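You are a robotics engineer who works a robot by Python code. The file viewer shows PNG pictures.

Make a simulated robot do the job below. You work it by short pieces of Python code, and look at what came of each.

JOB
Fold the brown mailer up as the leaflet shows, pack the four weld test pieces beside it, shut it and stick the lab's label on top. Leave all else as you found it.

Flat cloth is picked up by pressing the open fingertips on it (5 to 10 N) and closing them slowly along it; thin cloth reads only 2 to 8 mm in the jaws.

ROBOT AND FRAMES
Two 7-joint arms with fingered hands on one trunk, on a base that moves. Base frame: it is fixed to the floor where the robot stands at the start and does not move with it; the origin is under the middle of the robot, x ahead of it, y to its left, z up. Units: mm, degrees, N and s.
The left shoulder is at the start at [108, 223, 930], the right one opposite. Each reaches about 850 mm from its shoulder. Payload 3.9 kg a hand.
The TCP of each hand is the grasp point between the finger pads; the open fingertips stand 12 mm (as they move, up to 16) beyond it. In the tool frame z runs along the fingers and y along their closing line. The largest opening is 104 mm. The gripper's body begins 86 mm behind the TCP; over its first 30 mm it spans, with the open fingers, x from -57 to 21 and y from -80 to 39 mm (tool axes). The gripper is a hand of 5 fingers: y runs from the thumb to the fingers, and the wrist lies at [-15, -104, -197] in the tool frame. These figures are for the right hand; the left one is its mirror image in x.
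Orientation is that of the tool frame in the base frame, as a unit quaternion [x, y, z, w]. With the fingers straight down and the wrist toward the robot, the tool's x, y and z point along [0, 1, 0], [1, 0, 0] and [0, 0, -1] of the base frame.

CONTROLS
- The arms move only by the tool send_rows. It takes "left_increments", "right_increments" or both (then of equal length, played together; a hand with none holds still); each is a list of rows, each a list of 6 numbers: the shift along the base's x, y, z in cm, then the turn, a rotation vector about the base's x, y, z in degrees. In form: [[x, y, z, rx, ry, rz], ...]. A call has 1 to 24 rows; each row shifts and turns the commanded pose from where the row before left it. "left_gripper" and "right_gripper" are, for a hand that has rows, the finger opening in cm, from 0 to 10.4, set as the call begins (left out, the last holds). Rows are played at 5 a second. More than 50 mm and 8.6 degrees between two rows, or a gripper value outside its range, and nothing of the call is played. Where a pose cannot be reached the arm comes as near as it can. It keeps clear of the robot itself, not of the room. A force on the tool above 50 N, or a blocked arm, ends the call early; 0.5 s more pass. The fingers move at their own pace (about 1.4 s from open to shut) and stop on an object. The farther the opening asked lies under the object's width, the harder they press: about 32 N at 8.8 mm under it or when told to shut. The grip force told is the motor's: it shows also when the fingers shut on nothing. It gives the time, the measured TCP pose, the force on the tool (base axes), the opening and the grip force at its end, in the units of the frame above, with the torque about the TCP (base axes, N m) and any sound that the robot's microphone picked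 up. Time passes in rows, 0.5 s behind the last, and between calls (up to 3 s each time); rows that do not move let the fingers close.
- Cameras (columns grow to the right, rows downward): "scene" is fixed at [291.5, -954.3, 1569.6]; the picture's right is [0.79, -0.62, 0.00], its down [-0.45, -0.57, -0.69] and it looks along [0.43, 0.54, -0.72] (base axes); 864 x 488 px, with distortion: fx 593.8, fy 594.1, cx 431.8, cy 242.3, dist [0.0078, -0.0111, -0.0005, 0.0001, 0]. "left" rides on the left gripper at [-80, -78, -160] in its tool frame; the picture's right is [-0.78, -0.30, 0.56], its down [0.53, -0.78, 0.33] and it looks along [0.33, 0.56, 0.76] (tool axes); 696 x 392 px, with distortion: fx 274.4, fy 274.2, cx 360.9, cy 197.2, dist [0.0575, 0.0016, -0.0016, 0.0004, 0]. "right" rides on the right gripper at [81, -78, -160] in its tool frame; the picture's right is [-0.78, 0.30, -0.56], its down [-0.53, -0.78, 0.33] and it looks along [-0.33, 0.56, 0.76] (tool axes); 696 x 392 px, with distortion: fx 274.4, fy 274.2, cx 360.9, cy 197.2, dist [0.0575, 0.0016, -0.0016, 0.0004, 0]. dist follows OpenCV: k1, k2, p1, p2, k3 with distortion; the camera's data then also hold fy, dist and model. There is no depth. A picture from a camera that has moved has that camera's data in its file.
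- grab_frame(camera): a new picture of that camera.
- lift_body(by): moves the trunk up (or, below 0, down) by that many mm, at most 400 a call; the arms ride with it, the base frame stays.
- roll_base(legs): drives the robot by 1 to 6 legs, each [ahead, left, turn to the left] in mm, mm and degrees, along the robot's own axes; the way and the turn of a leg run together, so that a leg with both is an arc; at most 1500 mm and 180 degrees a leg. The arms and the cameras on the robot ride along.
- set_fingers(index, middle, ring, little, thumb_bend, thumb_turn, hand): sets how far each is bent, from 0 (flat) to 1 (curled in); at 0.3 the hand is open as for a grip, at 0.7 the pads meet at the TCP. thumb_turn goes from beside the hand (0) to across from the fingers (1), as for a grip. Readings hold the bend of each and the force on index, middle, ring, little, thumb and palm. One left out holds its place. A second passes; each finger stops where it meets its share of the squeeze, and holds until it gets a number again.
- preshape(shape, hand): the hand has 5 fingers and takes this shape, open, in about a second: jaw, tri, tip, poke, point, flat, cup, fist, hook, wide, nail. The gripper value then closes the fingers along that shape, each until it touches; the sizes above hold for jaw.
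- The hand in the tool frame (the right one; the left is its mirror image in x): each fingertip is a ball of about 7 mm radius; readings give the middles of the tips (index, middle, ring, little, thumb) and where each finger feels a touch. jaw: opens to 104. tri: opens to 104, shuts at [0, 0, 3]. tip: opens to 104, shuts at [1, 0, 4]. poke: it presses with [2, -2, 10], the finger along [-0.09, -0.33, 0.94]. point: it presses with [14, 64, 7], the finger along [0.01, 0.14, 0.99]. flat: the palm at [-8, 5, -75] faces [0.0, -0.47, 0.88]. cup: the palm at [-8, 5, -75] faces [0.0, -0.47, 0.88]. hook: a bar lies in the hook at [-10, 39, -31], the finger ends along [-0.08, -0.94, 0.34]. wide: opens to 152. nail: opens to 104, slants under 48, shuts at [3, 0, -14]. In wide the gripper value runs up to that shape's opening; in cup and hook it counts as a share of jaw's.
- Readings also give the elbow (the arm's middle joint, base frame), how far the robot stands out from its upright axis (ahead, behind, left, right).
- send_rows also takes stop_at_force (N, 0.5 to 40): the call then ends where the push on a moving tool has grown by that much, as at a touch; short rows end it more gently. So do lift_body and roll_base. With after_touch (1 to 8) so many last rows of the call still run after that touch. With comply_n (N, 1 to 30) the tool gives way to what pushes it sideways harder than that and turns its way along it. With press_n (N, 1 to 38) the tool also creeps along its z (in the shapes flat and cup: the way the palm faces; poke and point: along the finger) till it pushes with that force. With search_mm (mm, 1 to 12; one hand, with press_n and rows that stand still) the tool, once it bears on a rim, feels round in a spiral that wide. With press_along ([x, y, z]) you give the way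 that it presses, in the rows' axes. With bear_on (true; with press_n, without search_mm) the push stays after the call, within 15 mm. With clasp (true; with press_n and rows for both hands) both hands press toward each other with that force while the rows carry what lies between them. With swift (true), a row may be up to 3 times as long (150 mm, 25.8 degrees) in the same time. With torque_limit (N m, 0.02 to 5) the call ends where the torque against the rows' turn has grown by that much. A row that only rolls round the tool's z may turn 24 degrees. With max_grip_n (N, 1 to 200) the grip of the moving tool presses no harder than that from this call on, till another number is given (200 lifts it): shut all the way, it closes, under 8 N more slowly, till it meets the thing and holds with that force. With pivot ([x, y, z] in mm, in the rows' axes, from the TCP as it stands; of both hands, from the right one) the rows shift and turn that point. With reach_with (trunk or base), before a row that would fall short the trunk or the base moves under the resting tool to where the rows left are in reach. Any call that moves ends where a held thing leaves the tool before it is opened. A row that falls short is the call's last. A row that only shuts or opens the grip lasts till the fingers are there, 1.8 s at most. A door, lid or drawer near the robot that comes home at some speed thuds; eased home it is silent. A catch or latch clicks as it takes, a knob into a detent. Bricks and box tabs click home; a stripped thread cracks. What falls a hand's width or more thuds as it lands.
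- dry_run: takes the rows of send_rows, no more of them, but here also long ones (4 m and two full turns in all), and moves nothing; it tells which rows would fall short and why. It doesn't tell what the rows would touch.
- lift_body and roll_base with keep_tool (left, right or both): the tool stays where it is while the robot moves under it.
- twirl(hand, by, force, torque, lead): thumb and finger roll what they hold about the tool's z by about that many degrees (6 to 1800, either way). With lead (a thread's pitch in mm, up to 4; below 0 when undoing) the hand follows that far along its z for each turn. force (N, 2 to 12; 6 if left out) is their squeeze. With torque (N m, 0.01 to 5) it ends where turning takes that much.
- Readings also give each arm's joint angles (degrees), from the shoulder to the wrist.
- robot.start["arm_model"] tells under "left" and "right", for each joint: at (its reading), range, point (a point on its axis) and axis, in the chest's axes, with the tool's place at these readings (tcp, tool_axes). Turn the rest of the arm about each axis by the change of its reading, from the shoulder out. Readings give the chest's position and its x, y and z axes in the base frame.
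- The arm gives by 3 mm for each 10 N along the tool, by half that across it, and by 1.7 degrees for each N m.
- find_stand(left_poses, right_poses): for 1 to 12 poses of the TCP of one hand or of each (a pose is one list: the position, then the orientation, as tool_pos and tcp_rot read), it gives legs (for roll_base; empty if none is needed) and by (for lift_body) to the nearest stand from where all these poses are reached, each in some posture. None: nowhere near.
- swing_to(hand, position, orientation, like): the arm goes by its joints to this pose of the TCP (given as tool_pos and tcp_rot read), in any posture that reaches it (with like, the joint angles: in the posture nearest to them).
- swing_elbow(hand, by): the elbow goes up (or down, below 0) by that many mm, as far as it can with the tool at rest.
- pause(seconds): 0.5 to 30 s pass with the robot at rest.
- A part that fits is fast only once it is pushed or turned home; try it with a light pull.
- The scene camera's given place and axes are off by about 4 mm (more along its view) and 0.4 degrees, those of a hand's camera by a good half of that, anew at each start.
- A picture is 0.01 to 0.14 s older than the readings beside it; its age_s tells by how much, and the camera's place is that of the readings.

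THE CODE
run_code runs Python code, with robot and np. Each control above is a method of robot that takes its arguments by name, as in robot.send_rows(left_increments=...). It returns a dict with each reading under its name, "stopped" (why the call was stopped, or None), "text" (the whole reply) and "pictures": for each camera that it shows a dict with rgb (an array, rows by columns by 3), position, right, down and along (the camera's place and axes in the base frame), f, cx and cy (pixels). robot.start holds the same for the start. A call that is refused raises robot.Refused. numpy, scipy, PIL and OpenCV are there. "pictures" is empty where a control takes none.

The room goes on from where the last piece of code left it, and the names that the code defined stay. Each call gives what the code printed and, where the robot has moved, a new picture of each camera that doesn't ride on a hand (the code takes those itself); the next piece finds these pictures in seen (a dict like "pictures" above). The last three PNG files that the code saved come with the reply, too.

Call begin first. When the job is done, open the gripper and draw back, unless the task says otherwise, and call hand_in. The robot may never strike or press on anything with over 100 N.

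Request:
begin()

```text
The code runs in /workdir/runs/start0.
clock: 0.0
left_tool_pos: [569.1, -10.0, 917.1]
left_tcp_rot: [0.707, 0.707, 0.0, -0.002]
left_force: [0.4, 1.0, -0.5]
left_ft_torque: [-0.01, 0.03, -0.03]
left_finger_gap: 103.9
left_gripper_force: 0.1
left_shape: jaw
left_bend: [0.3, 0.3, 0.3, 0.3, 0.3, 0.97]
left_finger forces: [0.0, 0.0, 0.1, 0.0, 0.1, 0.0]
left_fingertips: [[-6.1, 58.5, 3.6], [10.9, 59.0, 3.7], [27.5, 60.6, -0.2], [42.5, 56.9, -18.9], [-0.2, -59.2, 2.2]]
left_joint angles: [111.3, 8.9, -56.2, 95.3, 53.1, -115.3, 66.9]
left_elbow: [435.7, 257.6, 946.1]
right_tool_pos: [335.4, -365.3, 998.8]
right_tcp_rot: [0.708, 0.707, 0.001, 0.0]
right_force: [0.2, 0.5, -0.3]
right_ft_torque: [0.0, -0.02, 0.02]
right_finger_gap: 103.4
right_gripper_force: 0.0
right_shape: jaw
right_bend: [0.3, 0.3, 0.3, 0.3, 0.3, 0.97]
right_finger forces: [0.0, 0.1, 0.1, 0.0, 0.1, 0.0]
right_fingertips: [[5.7, 57.7, 2.8], [-11.5, 59.4, 4.5], [-28.0, 59.2, 0.2], [-42.6, 56.8, -19.1], [0.1, -58.3, 1.6]]
right_joint angles: [68.4, 130.2, -6.6, 123.5, 127.3, -74.8, 21.9]
right_elbow: [-34.6, -474.7, 1083.3]
trunk travel left (down, up): [-75.0, 316.0]
robot x, y, heading: [0.2, -0.7, 0.1]
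stands out: [644.0, 452.0, 324.0, 555.0]
chest position: [73.1, -2.5, 942.0]
chest axes: [[0.9378, 0.0006, -0.3472], [0.0, 1.0, 0.0017], [0.3472, -0.0016, 0.9378]]
at 0 s; pictures: scene
```

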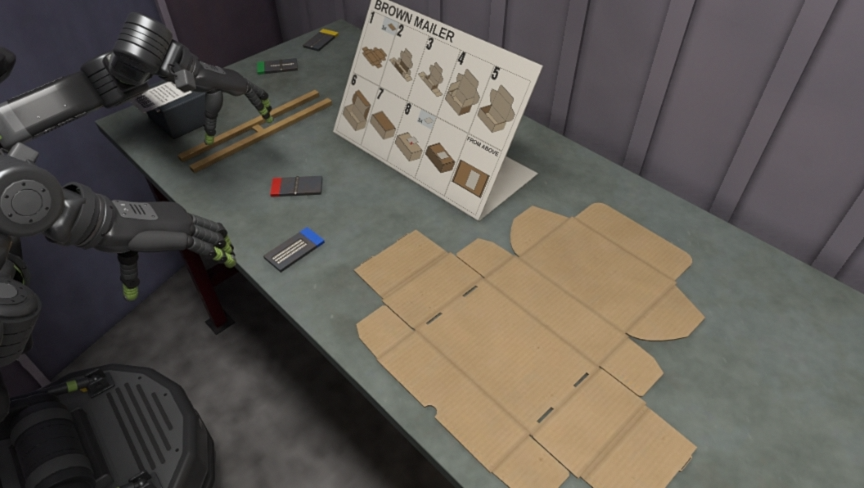

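```python
import numpy as np, cv2
from PIL import Image
print(robot.start.keys())
for k,v in robot.start.items():
    if k!='pictures': print(k, v)
P={}
for c in ['scene','left','right']:
    r=robot.grab_frame(camera=c)
    print(r.keys())
    p=r['pictures'][c]; P[c]=p
    print({k:v for k,v in p.items() if k!='rgb'})
im=Image.fromarray(P['scene']['rgb']); im.crop((320,0,560,230)).resize((1200,1150),Image.LANCZOS).save('a.png')
Image.fromarray(P['left']['rgb']).resize((1392,784),Image.LANCZOS).save('b.png')
Image.fromarray(P['right']['rgb']).resize((1392,784),Image.LANCZOS).save('c.png')
```

```text
dict_keys(['stopped', 'text', 'clock', 'left_tool_pos', 'left_tcp_rot', 'left_force', 'left_ft_torque', 'left_finger_gap', 'left_gripper_force', 'left_shape', 'left_bend', 'left_finger forces', 'left_fingertips', 'left_joint angles', 'left_elbow', 'right_tool_pos', 'right_tcp_rot', 'right_force', 'right_ft_torque', 'right_finger_gap', 'right_gripper_force', 'right_shape', 'right_bend', 'right_finger forces', 'right_fingertips', 'right_joint angles', 'right_elbow', 'trunk travel left (down, up)', 'robot x, y, heading', 'stands out', 'chest position', 'chest axes', 'pictures', 'arm_model'])
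stopped None
text clock: 0.0
left_tool_pos: [569.1, -10.0, 917.1]
left_tcp_rot: [0.707, 0.707, 0.0, -0.002]
left_force: [0.4, 1.0, -0.5]
left_ft_torque: [-0.01, 0.03, -0.03]
left_finger_gap: 103.9
left_gripper_force: 0.1
left_shape: jaw
left_bend: [0.3, 0.3, 0.3, 0.3, 0.3, 0.97]
left_finger forces: [0.0, 0.0, 0.1, 0.0, 0.1, 0.0]
left_fingertips: [[-6.1, 58.5, 3.6], [10.9, 59.0, 3.7], [27.5, 60.6, -0.2], [42.5, 56.9, -18.9], [-0.2, -59.2, 2.2]]
left_joint angles: [111.3, 8.9, -56.2, 95.3, 53.1, -115.3, 66.9]
left_elbow: [435.7, 257.6, 946.1]
right_tool_pos: [335.4, -365.3, 998.8]
right_tcp_rot: [0.708, 0.707, 0.001, 0.0]
right_force: [0.2, 0.5, -0.3]
right_ft_torque: [0.0, -0.02, 0.02]
right_finger_gap: 103.4
right_gripper_force: 0.0
right_shape: jaw
right_bend: [0.3, 0.3, 0.3, 0.3, 0.3, 0.97]
right_finger forces: [0.0, 0.1, 0.1, 0.0, 0.1, 0.0]
right_fingertips: [[5.7, 57.7, 2.8], [-11.5, 59.4, 4.5], [-28.0, 59.2, 0.2], [-42.6, 56.8, -19.1], [0.1, -58.3, 1.6]]
right_joint angles: [68.4, 130.2, -6.6, 123.5, 127.3, -74.8, 21.9]
right_elbow: [-34.6, -474.7, 1083.3]
trunk travel left (down, up): [-75.0, 316.0]
robot x, y, heading: [0.2, -0.7, 0.1]
stands out: [644.0, 452.0, 324.0, 555.0]
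chest position: [73.1, -2.5, 942.0]
chest axes: [[0.9378, 0.0006, -0.3472], [0.0, 1.0, 0.0017], [0.3472, -0.0016, 0.9378]]
clock 0.0
left_tool_pos [569.1, -10.0, 917.1]
left_tcp_rot [0.707, 0.707, 0.0, -0.002]
left_force [0.4, 1.0, -0.5]
left_ft_torque [-0.01, 0.03, -0.03]
left_finger_gap 103.9
left_gripper_force 0.1
left_shape jaw
left_bend [0.3, 0.3, 0.3, 0.3, 0.3, 0.97]
left_finger forces [0.0, 0.0, 0.1, 0.0, 0.1, 0.0]
left_fingertips [[-6.1, 58.5, 3.6], [10.9, 59.0, 3.7], [27.5, 60.6, -0.2], [42.5, 56.9, -18.9], [-0.2, -59.2, 2.2]]
left_joint angles [111.3, 8.9, -56.2, 95.3, 53.1, -115.3, 66.9]
left_elbow [435.7, 257.6, 946.1]
right_tool_pos [335.4, -365.3, 998.8]
right_tcp_rot [0.708, 0.707, 0.001, 0.0]
right_force [0.2, 0.5, -0.3]
right_ft_torque [0.0, -0.02, 0.02]
right_finger_gap 103.4
right_gripper_force 0.0
right_shape jaw
right_bend [0.3, 0.3, 0.3, 0.3, 0.3, 0.97]
right_finger forces [0.0, 0.1, 0.1, 0.0, 0.1, 0.0]
right_fingertips [[5.7, 57.7, 2.8], [-11.5, 59.4, 4.5], [-28.0, 59.2, 0.2], [-42.6, 56.8, -19.1], [0.1, -58.3, 1.6]]
right_joint angles [68.4, 130.2, -6.6, 123.5, 127.3, -74.8, 21.9]
right_elbow [-34.6, -474.7, 1083.3]
trunk travel left (down, up) [-75.0, 316.0]
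robot x, y, heading [0.2, -0.7, 0.1]
stands out [644.0, 452.0, 324.0, 555.0]
chest position [73.1, -2.5, 942.0]
chest axes [[0.9378, 0.0006, -0.3472], [0.0, 1.0, 0.0017], [0.3472, -0.0016, 0.9378]]
arm_model {'left': {'at': [111.27, 8.91, -56.16, 95.33, 53.1, -115.29, 66.91], 'range': [[-66.0, 170.0], [-23.0, 147.0], [-147.0, 147.0], [2.0, 144.0], [-164.0, 164.0], [-115.0, 115.0], [-172.0, 172.0]], 'point': [[38.1, 155.1, -0.1], [38.2, 224.6, -0.2], [128.6, 239.8, 35.2], [337.9, 258.9, 129.1], [339.7, 180.1, 188.7], [305.0, 9.4, 297.8], [351.3, 9.3, 268.2]], 'axis': [[-0.0006, -1.0, 0.0016], [-0.3646, 0.0017, 0.9311], [-0.92, -0.1548, -0.36], [0.3828, -0.5516, -0.7411], [0.169, 0.8304, -0.5309], [-0.4965, -0.3936, -0.7737], [-0.842, 0.0018, 0.5394]], 'slides': [False, False, False, False, False, False, False], 'tcp': [471.5, -6.1, 149.3], 'tool_axes': [[0.0007, 1.0, -0.0022], [0.9376, 0.0001, 0.3478], [0.3478, -0.0023, -0.9375]]}, 'right': {'at': [68.36, 130.19, -6.64, 123.52, 127.33, -74.78, 21.88], 'range': [[-66.0, 170.0], [-23.0, 147.0], [-147.0, 147.0], [2.0, 144.0], [-164.0, 164.0], [-115.0, 115.0], [-172.0, 172.0]], 'point': [[37.9, -152.0, 0.4], [37.9, -221.5, 0.5], [-21.1, -296.5, 23.9], [-150.0, -473.0, 96.3], [-86.9, -451.7, 169.3], [57.9, -377.6, 295.2], [104.2, -377.7, 265.5]], 'axis': [[-0.0006, -1.0, 0.0016], [-0.3669, -0.0012, -0.9303], [-0.6008, -0.7631, 0.238], [-0.663, 0.642, 0.385], [0.7041, 0.3601, 0.612], [0.1999, -0.9275, 0.3158], [0.8423, -0.002, -0.539]], 'slides': [False, False, False, False, False, False, False], 'tcp': [224.5, -363.1, 146.6], 'tool_axes': [[0.001, 1.0, -0.002], [0.9374, -0.0003, 0.3483], [0.3483, -0.0023, -0.9374]]}}
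dict_keys(['stopped', 'text', 'taken', 'pictures'])
{'position': array([ 291.5, -954.3, 1569.6]), 'right': array([ 0.7872, -0.6167,  0.    ]), 'down': array([-0.4461, -0.5694, -0.6906]), 'along': array([ 0.4259,  0.5436, -0.7233]), 'f': 593.8, 'cx': 431.8, 'cy': 242.3, 'fy': 594.1, 'dist': array([ 0.0078, -0.0111, -0.0005,  0.0001,  0.    ]), 'model': 'radial', 'age_s': 0.072}
dict_keys(['stopped', 'text', 'taken', 'pictures'])
{'position': array([ 490.8,  -90.2, 1076.6]), 'right': array([-0.2957, -0.7764, -0.5565]), 'down': array([-0.7776,  0.5341, -0.3319]), 'along': array([ 0.5549,  0.3345, -0.7617]), 'f': 274.4, 'cx': 360.9, 'cy': 197.2, 'fy': 274.2, 'dist': array([ 0.0575,  0.0016, -0.0016,  0.0004,  0.    ]), 'model': 'radial', 'age_s': 0.089}
dict_keys(['stopped', 'text', 'taken', 'pictures'])
{'position': array([ 257.3, -285.4, 1159.6]), 'right': array([ 0.2967, -0.7766,  0.5558]), 'down': array([-0.7777, -0.5342, -0.3313]), 'along': array([ 0.5543, -0.3339, -0.7625]), 'f': 274.4, 'cx': 360.9, 'cy': 197.2, 'fy': 274.2, 'dist': array([ 0.0575,  0.0016, -0.0016,  0.0004,  0.    ]), 'model': 'radial', 'age_s': 0.078}
at 0 s; pictures: a.png, b.png, c.png
```

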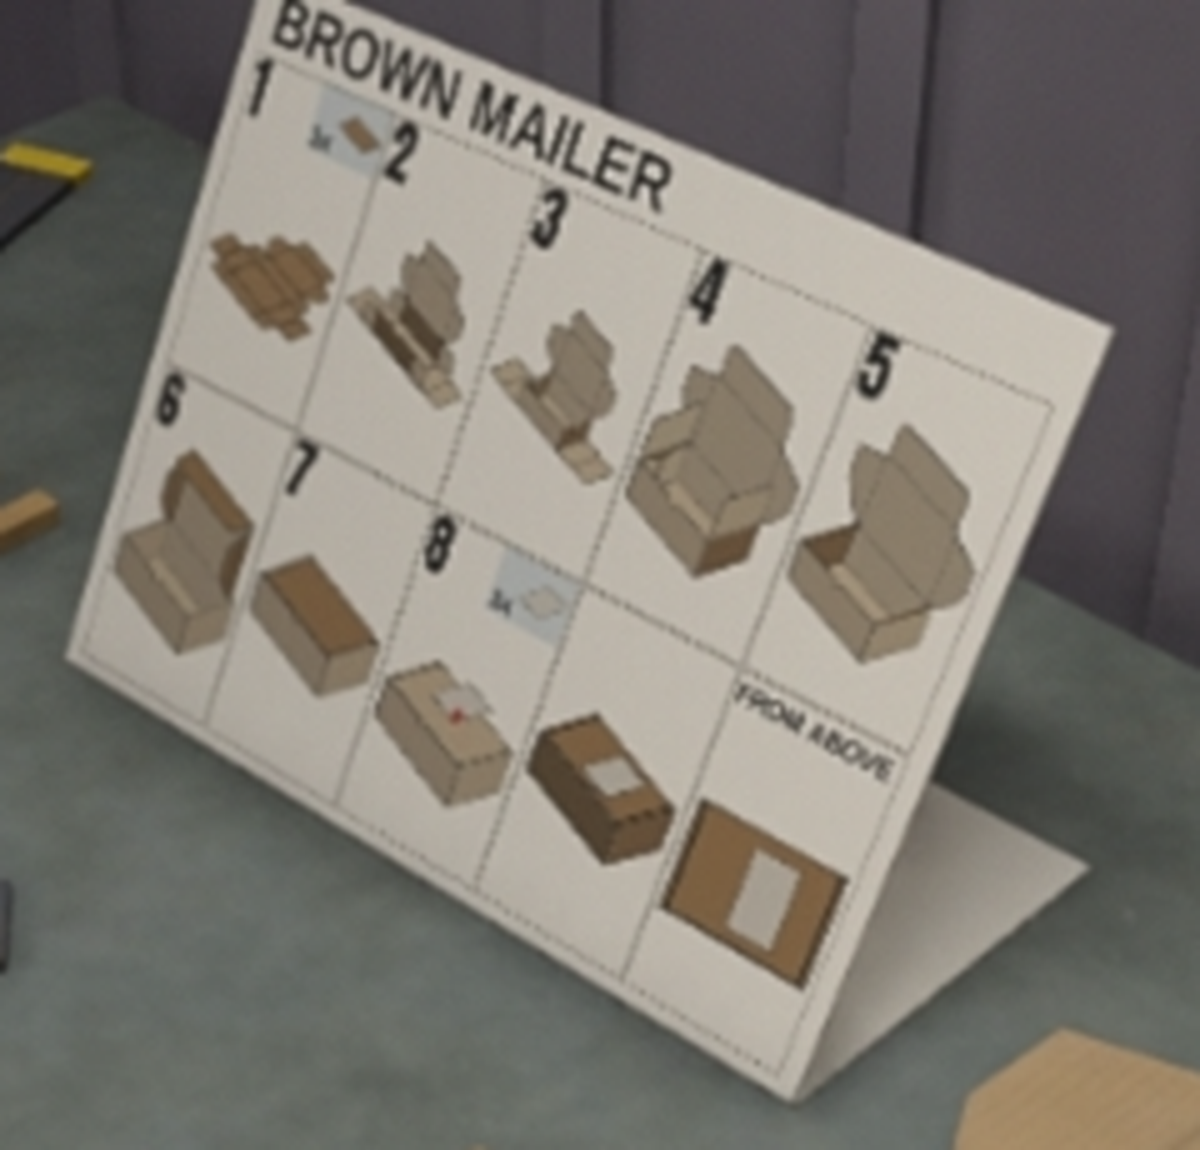

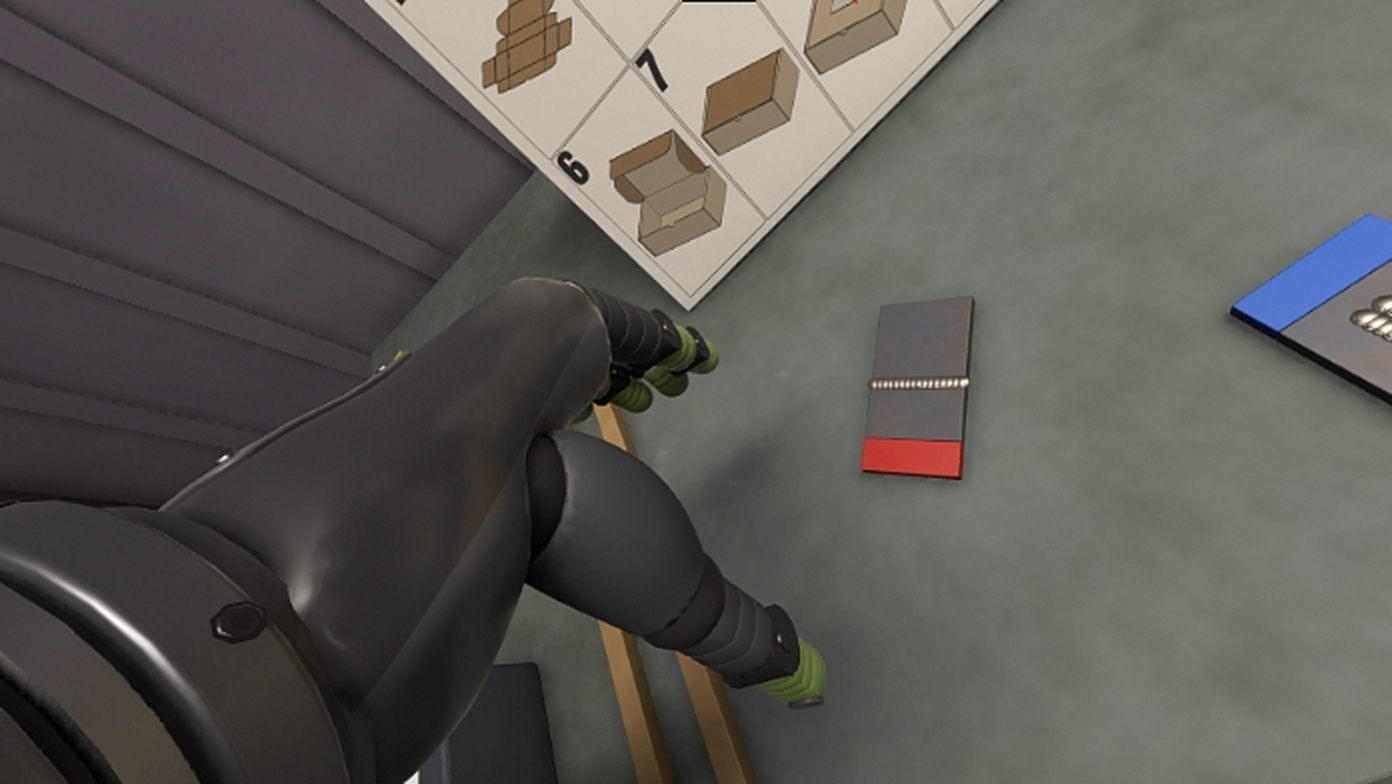

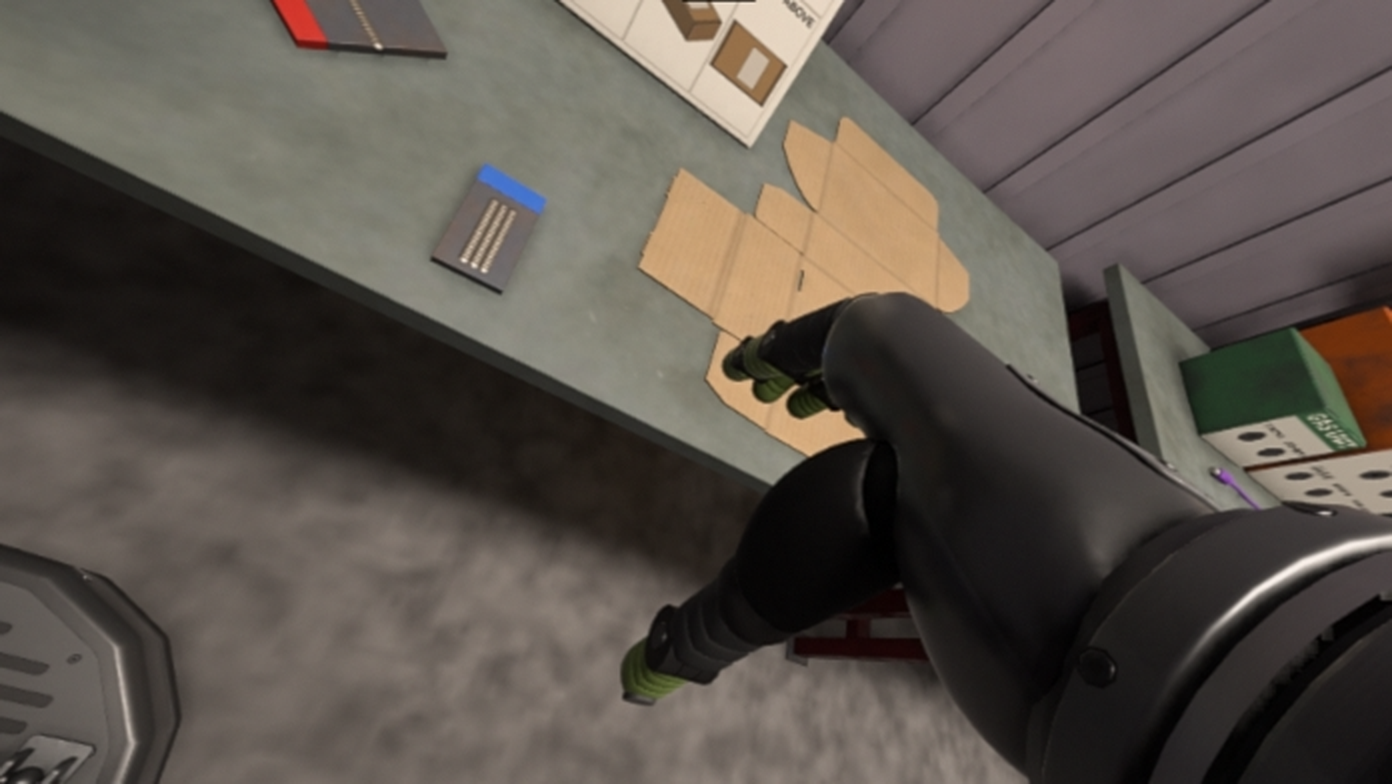

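```python
import time
from scipy.spatial.transform import Rotation as Rot
np.set_printoptions(precision=1, suppress=True, linewidth=160)
def K(p): return np.array([[p['f'],0,p['cx']],[0,p.get('fy',p['f']),p['cy']],[0,0,1.]])
def Rc(p): return np.array([p['right'],p['down'],p['along']],float)
def ray(p,u,v):
    n=cv2.undistortPoints(np.array([[[u,v]]],float),K(p),np.array(p['dist'],float))[0,0]
    d=Rc(p).T@np.array([n[0],n[1],1.]); return np.array(p['position'],float), d/np.linalg.norm(d)
def onz(p,u,v,z):
    o,d=ray(p,u,v); return o+d*(z-o[2])/d[2]
def onplane(p,u,v,p0,n):
    o,d=ray(p,u,v); n=np.array(n,float); return o+d*((np.array(p0)-o)@n)/(d@n)
def proj(p,X):
    X=np.atleast_2d(np.array(X,float)); c=(X-p['position'])@Rc(p).T
    uv,_=cv2.projectPoints(c,np.zeros(3),np.zeros(3),K(p),np.array(p['dist'],float)); return uv[:,0,:]
def tri(obs):
    A=np.zeros((3,3));b=np.zeros(3);L=[]
    for p,u,v in obs:
        o,d=ray(p,u,v); M=np.eye(3)-np.outer(d,d); A+=M;b+=M@o;L.append((o,M))
    X=np.linalg.solve(A,b); return X,[round(float(np.linalg.norm(M@(X-o))),1) for o,M in L]
def grab(c): return robot.grab_frame(camera=c)['pictures'][c]
def save(p,name,crop=None,s=2):
    im=Image.fromarray(p['rgb'] if isinstance(p,dict) else p)
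    if crop: im=im.crop(crop)
    im.resize((int(im.width*s),int(im.height*s)),Image.LANCZOS).save(name)
def ortho(p,x0,x1,y0,y1,z,res=1.0,grid=50,name=None):
    # picture: up=+x, right=-y
    xs=np.arange(x1,x0,-res); ys=np.arange(y1,y0,-res)
    X,Y=np.meshgrid(xs,ys,indexing='ij')
    pts=np.stack([X.ravel(),Y.ravel(),np.full(X.size,z)],1)
    c=(pts-p['position'])@Rc(p).T
    xn=c[:,0]/c[:,2]; yn=c[:,1]/c[:,2]; r2=xn*xn+yn*yn; k1,k2,p1,p2,k3=p['dist']
    rad=1+k1*r2+k2*r2*r2
    u=(xn*rad+2*p1*xn*yn+p2*(r2+2*xn*xn))*p['f']+p['cx']; v=(yn*rad+p1*(r2+2*yn*yn)+2*p2*xn*yn)*p['fy']+p['cy']
    u[(c[:,2]<=0)|(r2>4)]=-10
    im=cv2.remap(p['rgb'],u.reshape(X.shape).astype('f4'),v.reshape(X.shape).astype('f4'),cv2.INTER_CUBIC)
    if grid:
        ov=im.copy()
        for x in np.arange(np.ceil(x0/grid)*grid,x1,grid):
            r=int(round((x1-x)/res)); cv2.line(ov,(0,r),(im.shape[1],r),(0,255,255),1); cv2.putText(im,str(int(x)),(2,r-2),0,0.45,(255,255,0),1);cv2.putText(ov,str(int(x)),(2,r-2),0,0.45,(255,255,0),1)
        for y in np.arange(np.ceil(y0/grid)*grid,y1,grid):
            cc=int(round((y1-y)/res)); cv2.line(ov,(cc,0),(cc,im.shape[0]),(0,255,255),1); cv2.putText(im,str(int(y)),(cc+2,12),0,0.45,(255,255,0),1);cv2.putText(ov,str(int(y)),(cc+2,12),0,0.45,(255,255,0),1)
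        im=cv2.addWeighted(im,0.75,ov,0.25,0)
    if name: Image.fromarray(im).save(name)
    return im
S,L,R=P['scene'],P['left'],P['right']
print(tri([(S,333.5,131),(L,690/2,309/2)]))
print(tri([(S,479,220),(R,750/2,147/2)]))
print(tri([(S,355,270),(R,640/2,267/2)]))
print(tri([(S,416,230),(R,681/2,168/2)]))
print(tri([(S,271,195),(L,961/2,477/2),(R,299/2,47/2)]))
```

```text
(array([791.2,  38.4, 784.4]), [1.3, 1.3])
(array([ 860.9, -372.4,  777.2]), [4.4, 4.4])
(array([ 605.9, -331.6,  776.9]), [4.0, 4.0])
(array([ 751.6, -317.7,  775.4]), [3.9, 3.9])
(array([579.6, -65.9, 778.8]), [6.0, 1.8, 5.3])
at 0 s; pictures: none, as the robot has not moved
```

```python
ortho(S,400,1250,-1000,700,776,1.0,50,'a.png'); ortho(S,420,1120,-950,-250,777,0.6,50,'b.png'); save(S,'c.png',(80,0,400,220),4)
```

```text
at 0 s; pictures: a.png, b.png, c.png
```

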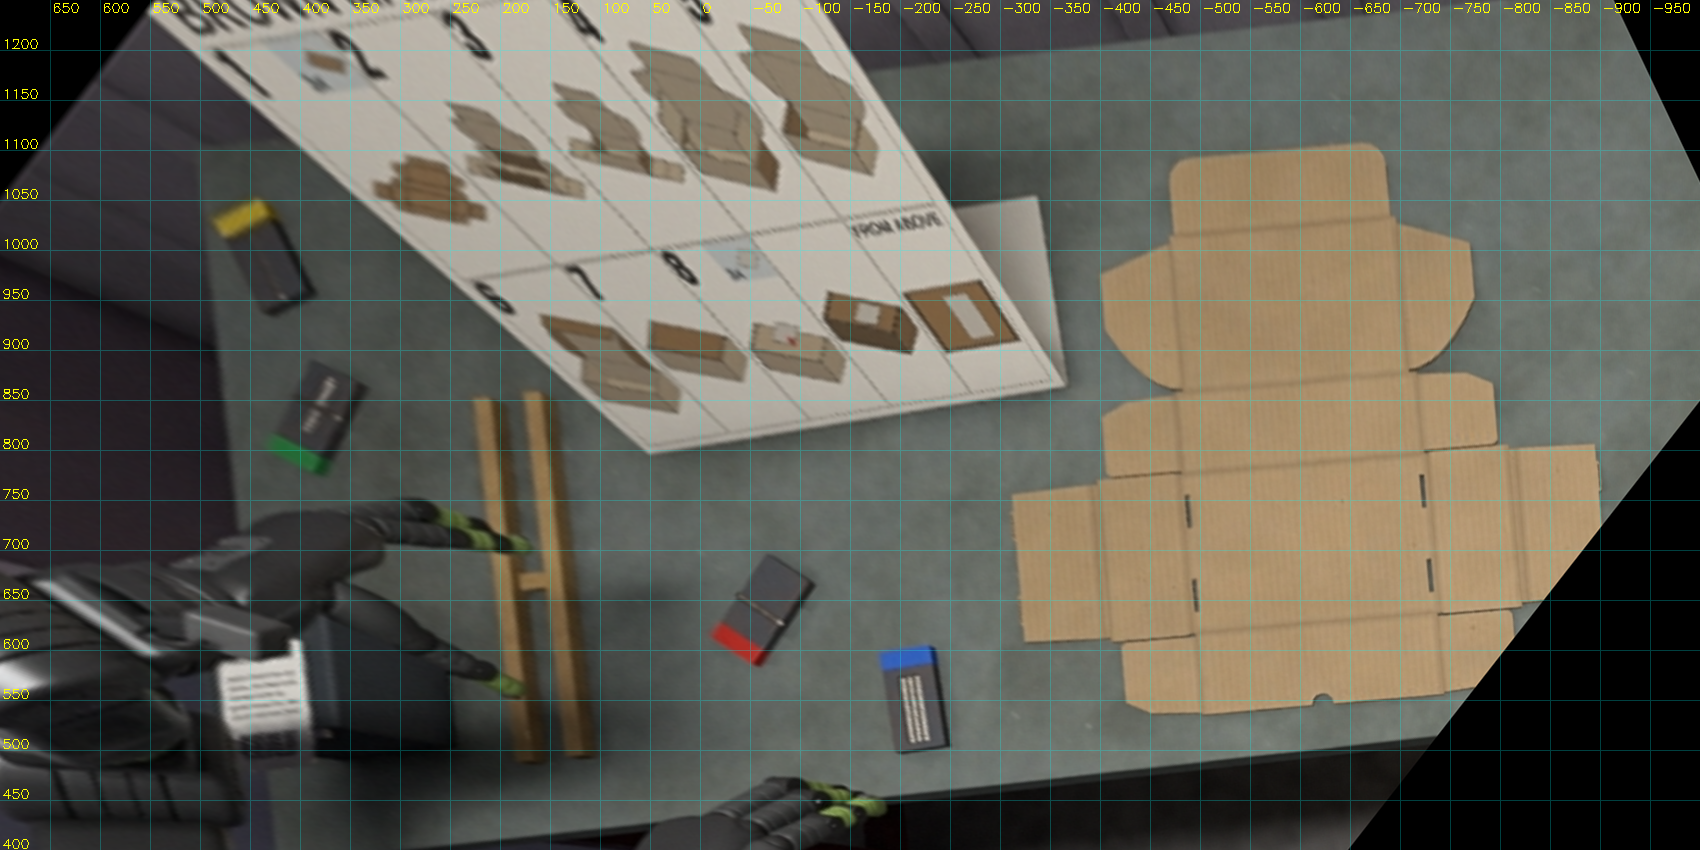

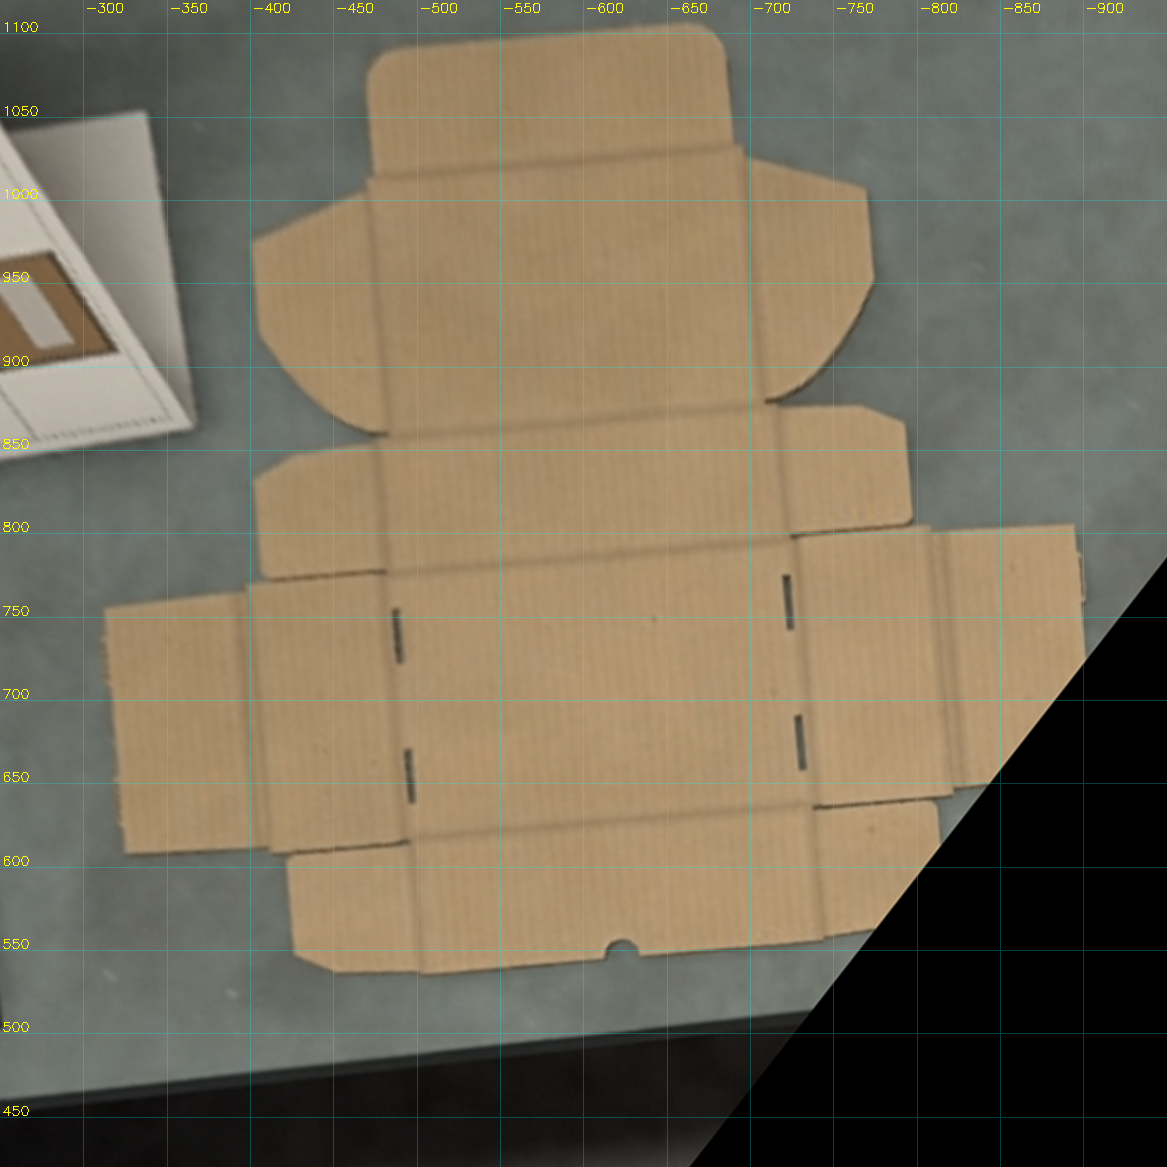

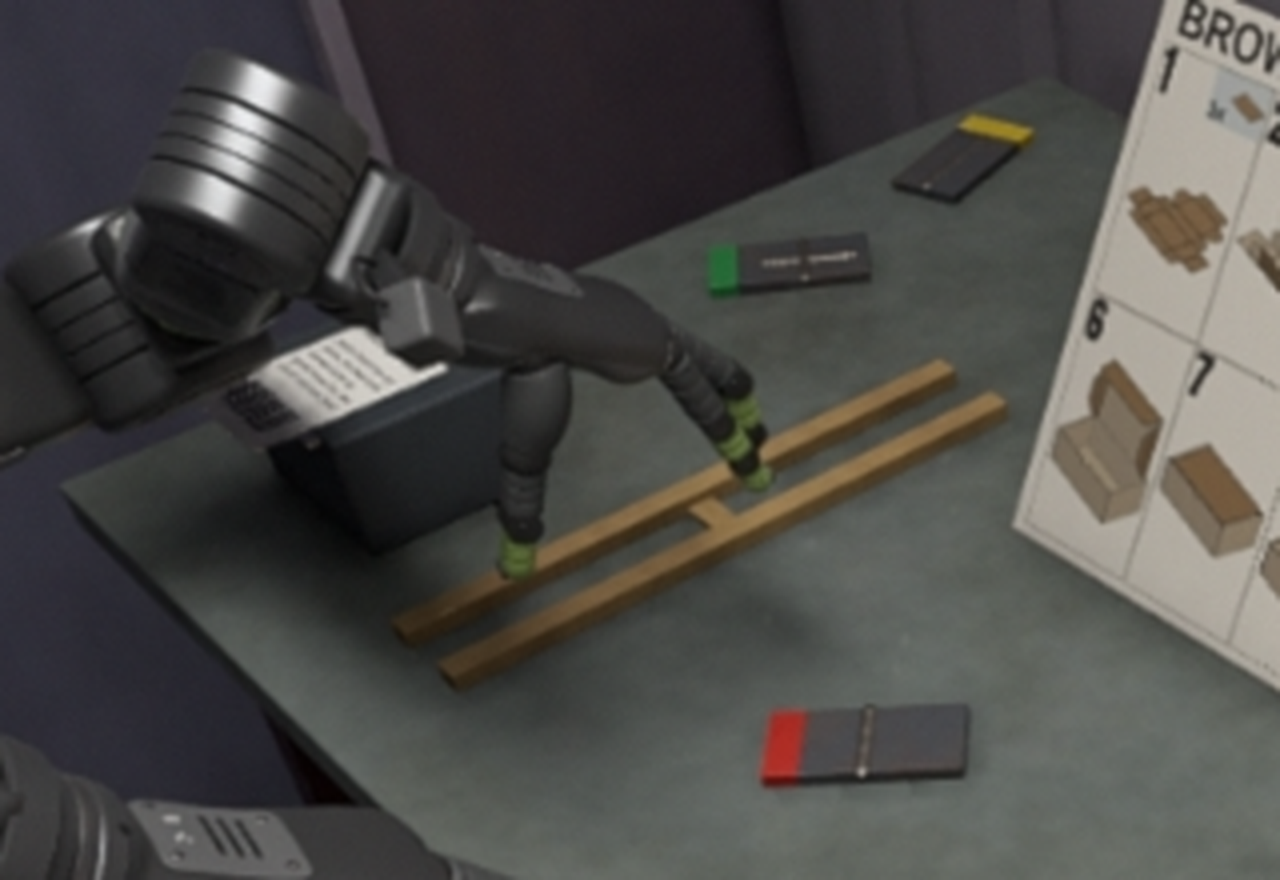

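```python
ST={}
def upd(r):
    for k,v in r.items():
        if k not in('pictures',): ST[k]=v
    return r
upd(robot.start)
def pos(h): return np.array(ST[h+'_tool_pos'],float)
def ori(h): return Rot.from_quat(ST[h+'_tcp_rot'])
DOWN=Rot.from_matrix(np.array([[0,1,0],[1,0,0],[0,0,-1.]]).T)
def Rz(a): return Rot.from_euler('z',a,degrees=True)
def Rx(a): return Rot.from_euler('x',a,degrees=True)
def Ry(a): return Rot.from_euler('y',a,degrees=True)
def seg(p0,R0,p1,R1,step=30,astep=7,n=None):
    d=np.array(p1,float)-p0; rv=(R1*R0.inv()).as_rotvec(degrees=True)
    if n is None: n=max(1,int(np.ceil(max(np.linalg.norm(d)/step,np.linalg.norm(rv)/astep))))
    return [list(d/n/10)+list(rv/n)]*n
def rep(r,hands=('left','right'),full=False):
    s='t=%.0f stopped=%s'%(r['clock'],r['stopped'])
    for h in hands:
        s+='\n  %s pos %s F %s gap %.1f gf %.1f ff %s'%(h,np.array(r[h+'_tool_pos']),np.array(r[h+'_force']),r[h+'_finger_gap'],r[h+'_gripper_force'],r[h+'_finger forces'])
        if full: s+='\n    q %s elbow %s joints %s'%(r[h+'_tcp_rot'],r[h+'_elbow'],r[h+'_joint angles'])
    known=('clock','left_','right_','trunk travel','robot x','stands out','chest')
    ex=[l for l in r['text'].split('\n') if not l.startswith(known)]
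    if ex: s+='\n  TEXT: '+' | '.join(ex)
    print(s)
CAMT={'left':(np.array([-80,-78,-160.]),None),'right':(np.array([81,-78,-160.]),None)}
for h in ['left','right']:
    Rt=ori(h); p=P[h]
    CAMT[h]=(Rt.inv().apply(p['position']-pos(h)), Rt.inv()*Rot.from_matrix(Rc(p).T))
    print(CAMT[h][0],CAMT[h][1].as_matrix().T.round(3).tolist())
def campose(h,c,target,up):
    a=np.array(target,float)-c; a/=np.linalg.norm(a); r=np.cross(a,up); r/=np.linalg.norm(r); d=np.cross(a,r)
    Rcam=Rot.from_matrix(np.array([r,d,a]).T); Rt=Rcam*CAMT[h][1].inv()
    return np.array(c,float)-Rt.apply(CAMT[h][0]),Rt
# leaflet plane
bl=np.array([795,45,777.]); br=np.array([862,-368,777.])
u=(br-bl)/np.linalg.norm(br-bl)
tr=onplane(S,543,66,br,u); print(tr, tr-br)
for rot in [0,30,45,60]:
    p,Rt=campose('left',np.array([620,-130,1040.]),[880,-150,920],Rx(rot).apply([0,0,1]))
    print(p,Rt.as_matrix().T.round(2).tolist())
    r=robot.dry_run(left_increments=seg(pos('left'),ori('left'),p,Rt,50,8)); print(r['text'])
```

```text
[ -79.7  -78.8 -159.5] [[-0.778, -0.294, 0.555], [0.533, -0.777, 0.336], [0.332, 0.557, 0.761]]
[  80.   -78.  -160.8] [[-0.775, 0.299, -0.556], [-0.536, -0.777, 0.329], [-0.334, 0.554, 0.763]]
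[1013.2 -343.5 1038.9] [151.2  24.5 261.9]
[ 778.9 -145.6  928.1] [[0.14, 0.77, -0.62], [0.85, 0.23, 0.47], [0.51, -0.6, -0.62]]
every row is in reach
left fingertips at the last pose, as now bent (base frame): [[827.0, -137.0, 959.0], [830.0, -124.0, 948.0], [832.0, -109.0, 941.0], [821.0, -86.0, 942.0], [728.0, -159.0, 900.0]]
[ 781.8 -126.8  931.3] [[0.36, 0.92, -0.18], [0.83, -0.22, 0.51], [0.43, -0.33, -0.84]]
every row is in reach
left fingertips at the last pose, as now bent (base frame): [[827.0, -145.0, 960.0], [834.0, -130.0, 957.0], [839.0, -113.0, 958.0], [834.0, -92.0, 970.0], [731.0, -113.0, 901.0]]
[ 784.5 -119.5  935.9] [[0.46, 0.89, 0.04], [0.79, -0.42, 0.45], [0.41, -0.17, -0.89]]
every row is in reach
left fingertips at the last pose, as now bent (base frame): [[826.0, -148.0, 960.0], [835.0, -134.0, 961.0], [842.0, -118.0, 965.0], [839.0, -100.0, 982.0], [737.0, -93.0, 909.0]]
[ 787.6 -114.   941.7] [[0.54, 0.81, 0.24], [0.73, -0.59, 0.34], [0.42, -0.01, -0.91]]
every row is in reach
left fingertips at the last pose, as now bent (base frame): [[825.0, -151.0, 959.0], [836.0, -138.0, 962.0], [844.0, -125.0, 970.0], [842.0, -111.0, 990.0], [743.0, -77.0, 921.0]]
at 0 s; pictures: scene
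```

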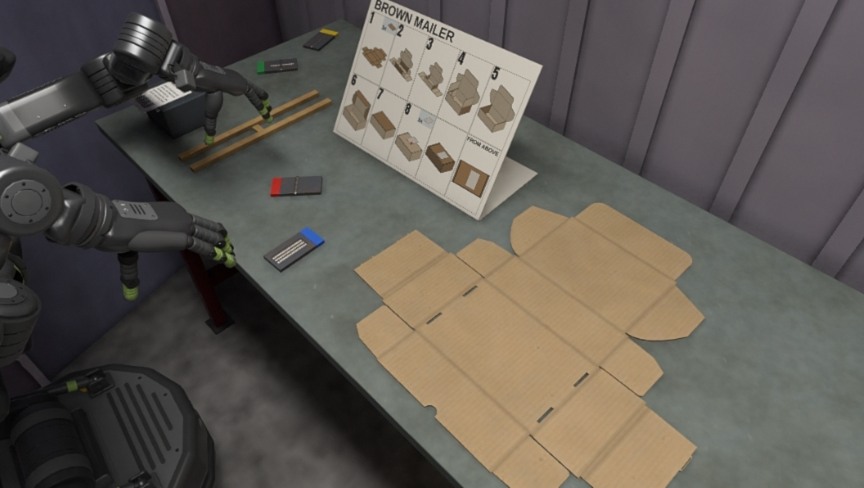

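```python
def send(l=None,r=None,lg=None,rg=None,quiet=False,**kw):
    a={}
    if l is not None: a['left_increments']=[[float(x) for x in row] for row in l]
    if r is not None: a['right_increments']=[[float(x) for x in row] for row in r]
    if lg is not None: a['left_gripper']=lg
    if rg is not None: a['right_gripper']=rg
    res=upd(robot.send_rows(**a,**kw))
    if not quiet: rep(res,[h for h,x in(('left',l),('right',r)) if x is not None])
    return res
def go(h,p=None,Rt=None,g=None,step=30,astep=7,quiet=False,**kw):
    p=pos(h) if p is None else np.array(p,float); Rt=ori(h) if Rt is None else Rt
    rows=seg(pos(h),ori(h),p,Rt,step,astep)
    for i in range(0,len(rows),24):
        last=i+24>=len(rows)
        res=send(**{h[0]:rows[i:i+24],h[0]+'g':g},quiet=quiet or not last,**kw)
        if res['stopped']:
            if not last or quiet: rep(res,[h])
            break
    return res
def shape(h,s): 
    return upd(robot.preshape(shape=s,hand=h))
shape('left','fist')
p,Rt=campose('left',np.array([630,-130,1040.]),[850,-110,860],Rx(0).apply([0,0,1]))
print(p)
go('left',p,Rt)
L=grab('left'); save(L,'a.png')
```

```text
[ 756.4 -121.9  891.8]
t=4 stopped=None
  left pos [ 754.8 -120.6  892.4] F [0.2 0.  0.3] gap 0.0 gf 0.0 ff [0.0, 0.1, 0.0, 0.1, 0.1, 0.0]
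  TEXT: left joints allow a turn about the tool's z of: [60.0, -50.0]
at 4 s; pictures: scene, a.png
```

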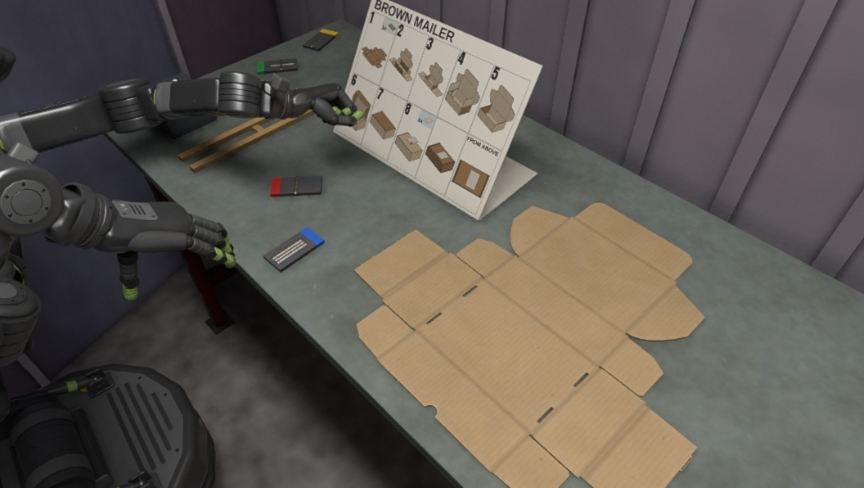

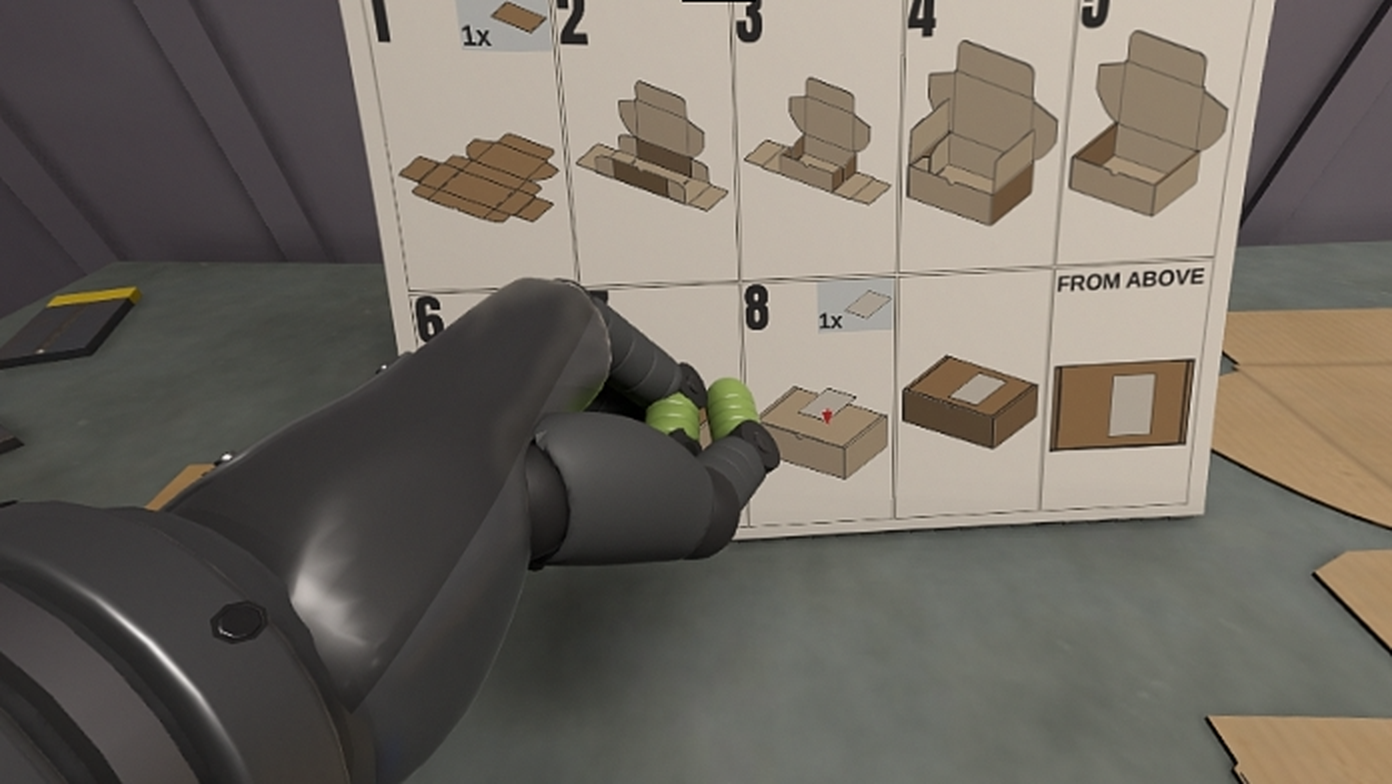

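```python
save(L,'a.png',(190,0,460,130),6); save(L,'b.png',(440,0,630,130),8); save(L,'c.png',(370,130,620,250),6); LEAF=L
```

```text
at 4 s; pictures: a.png, b.png, c.png
```

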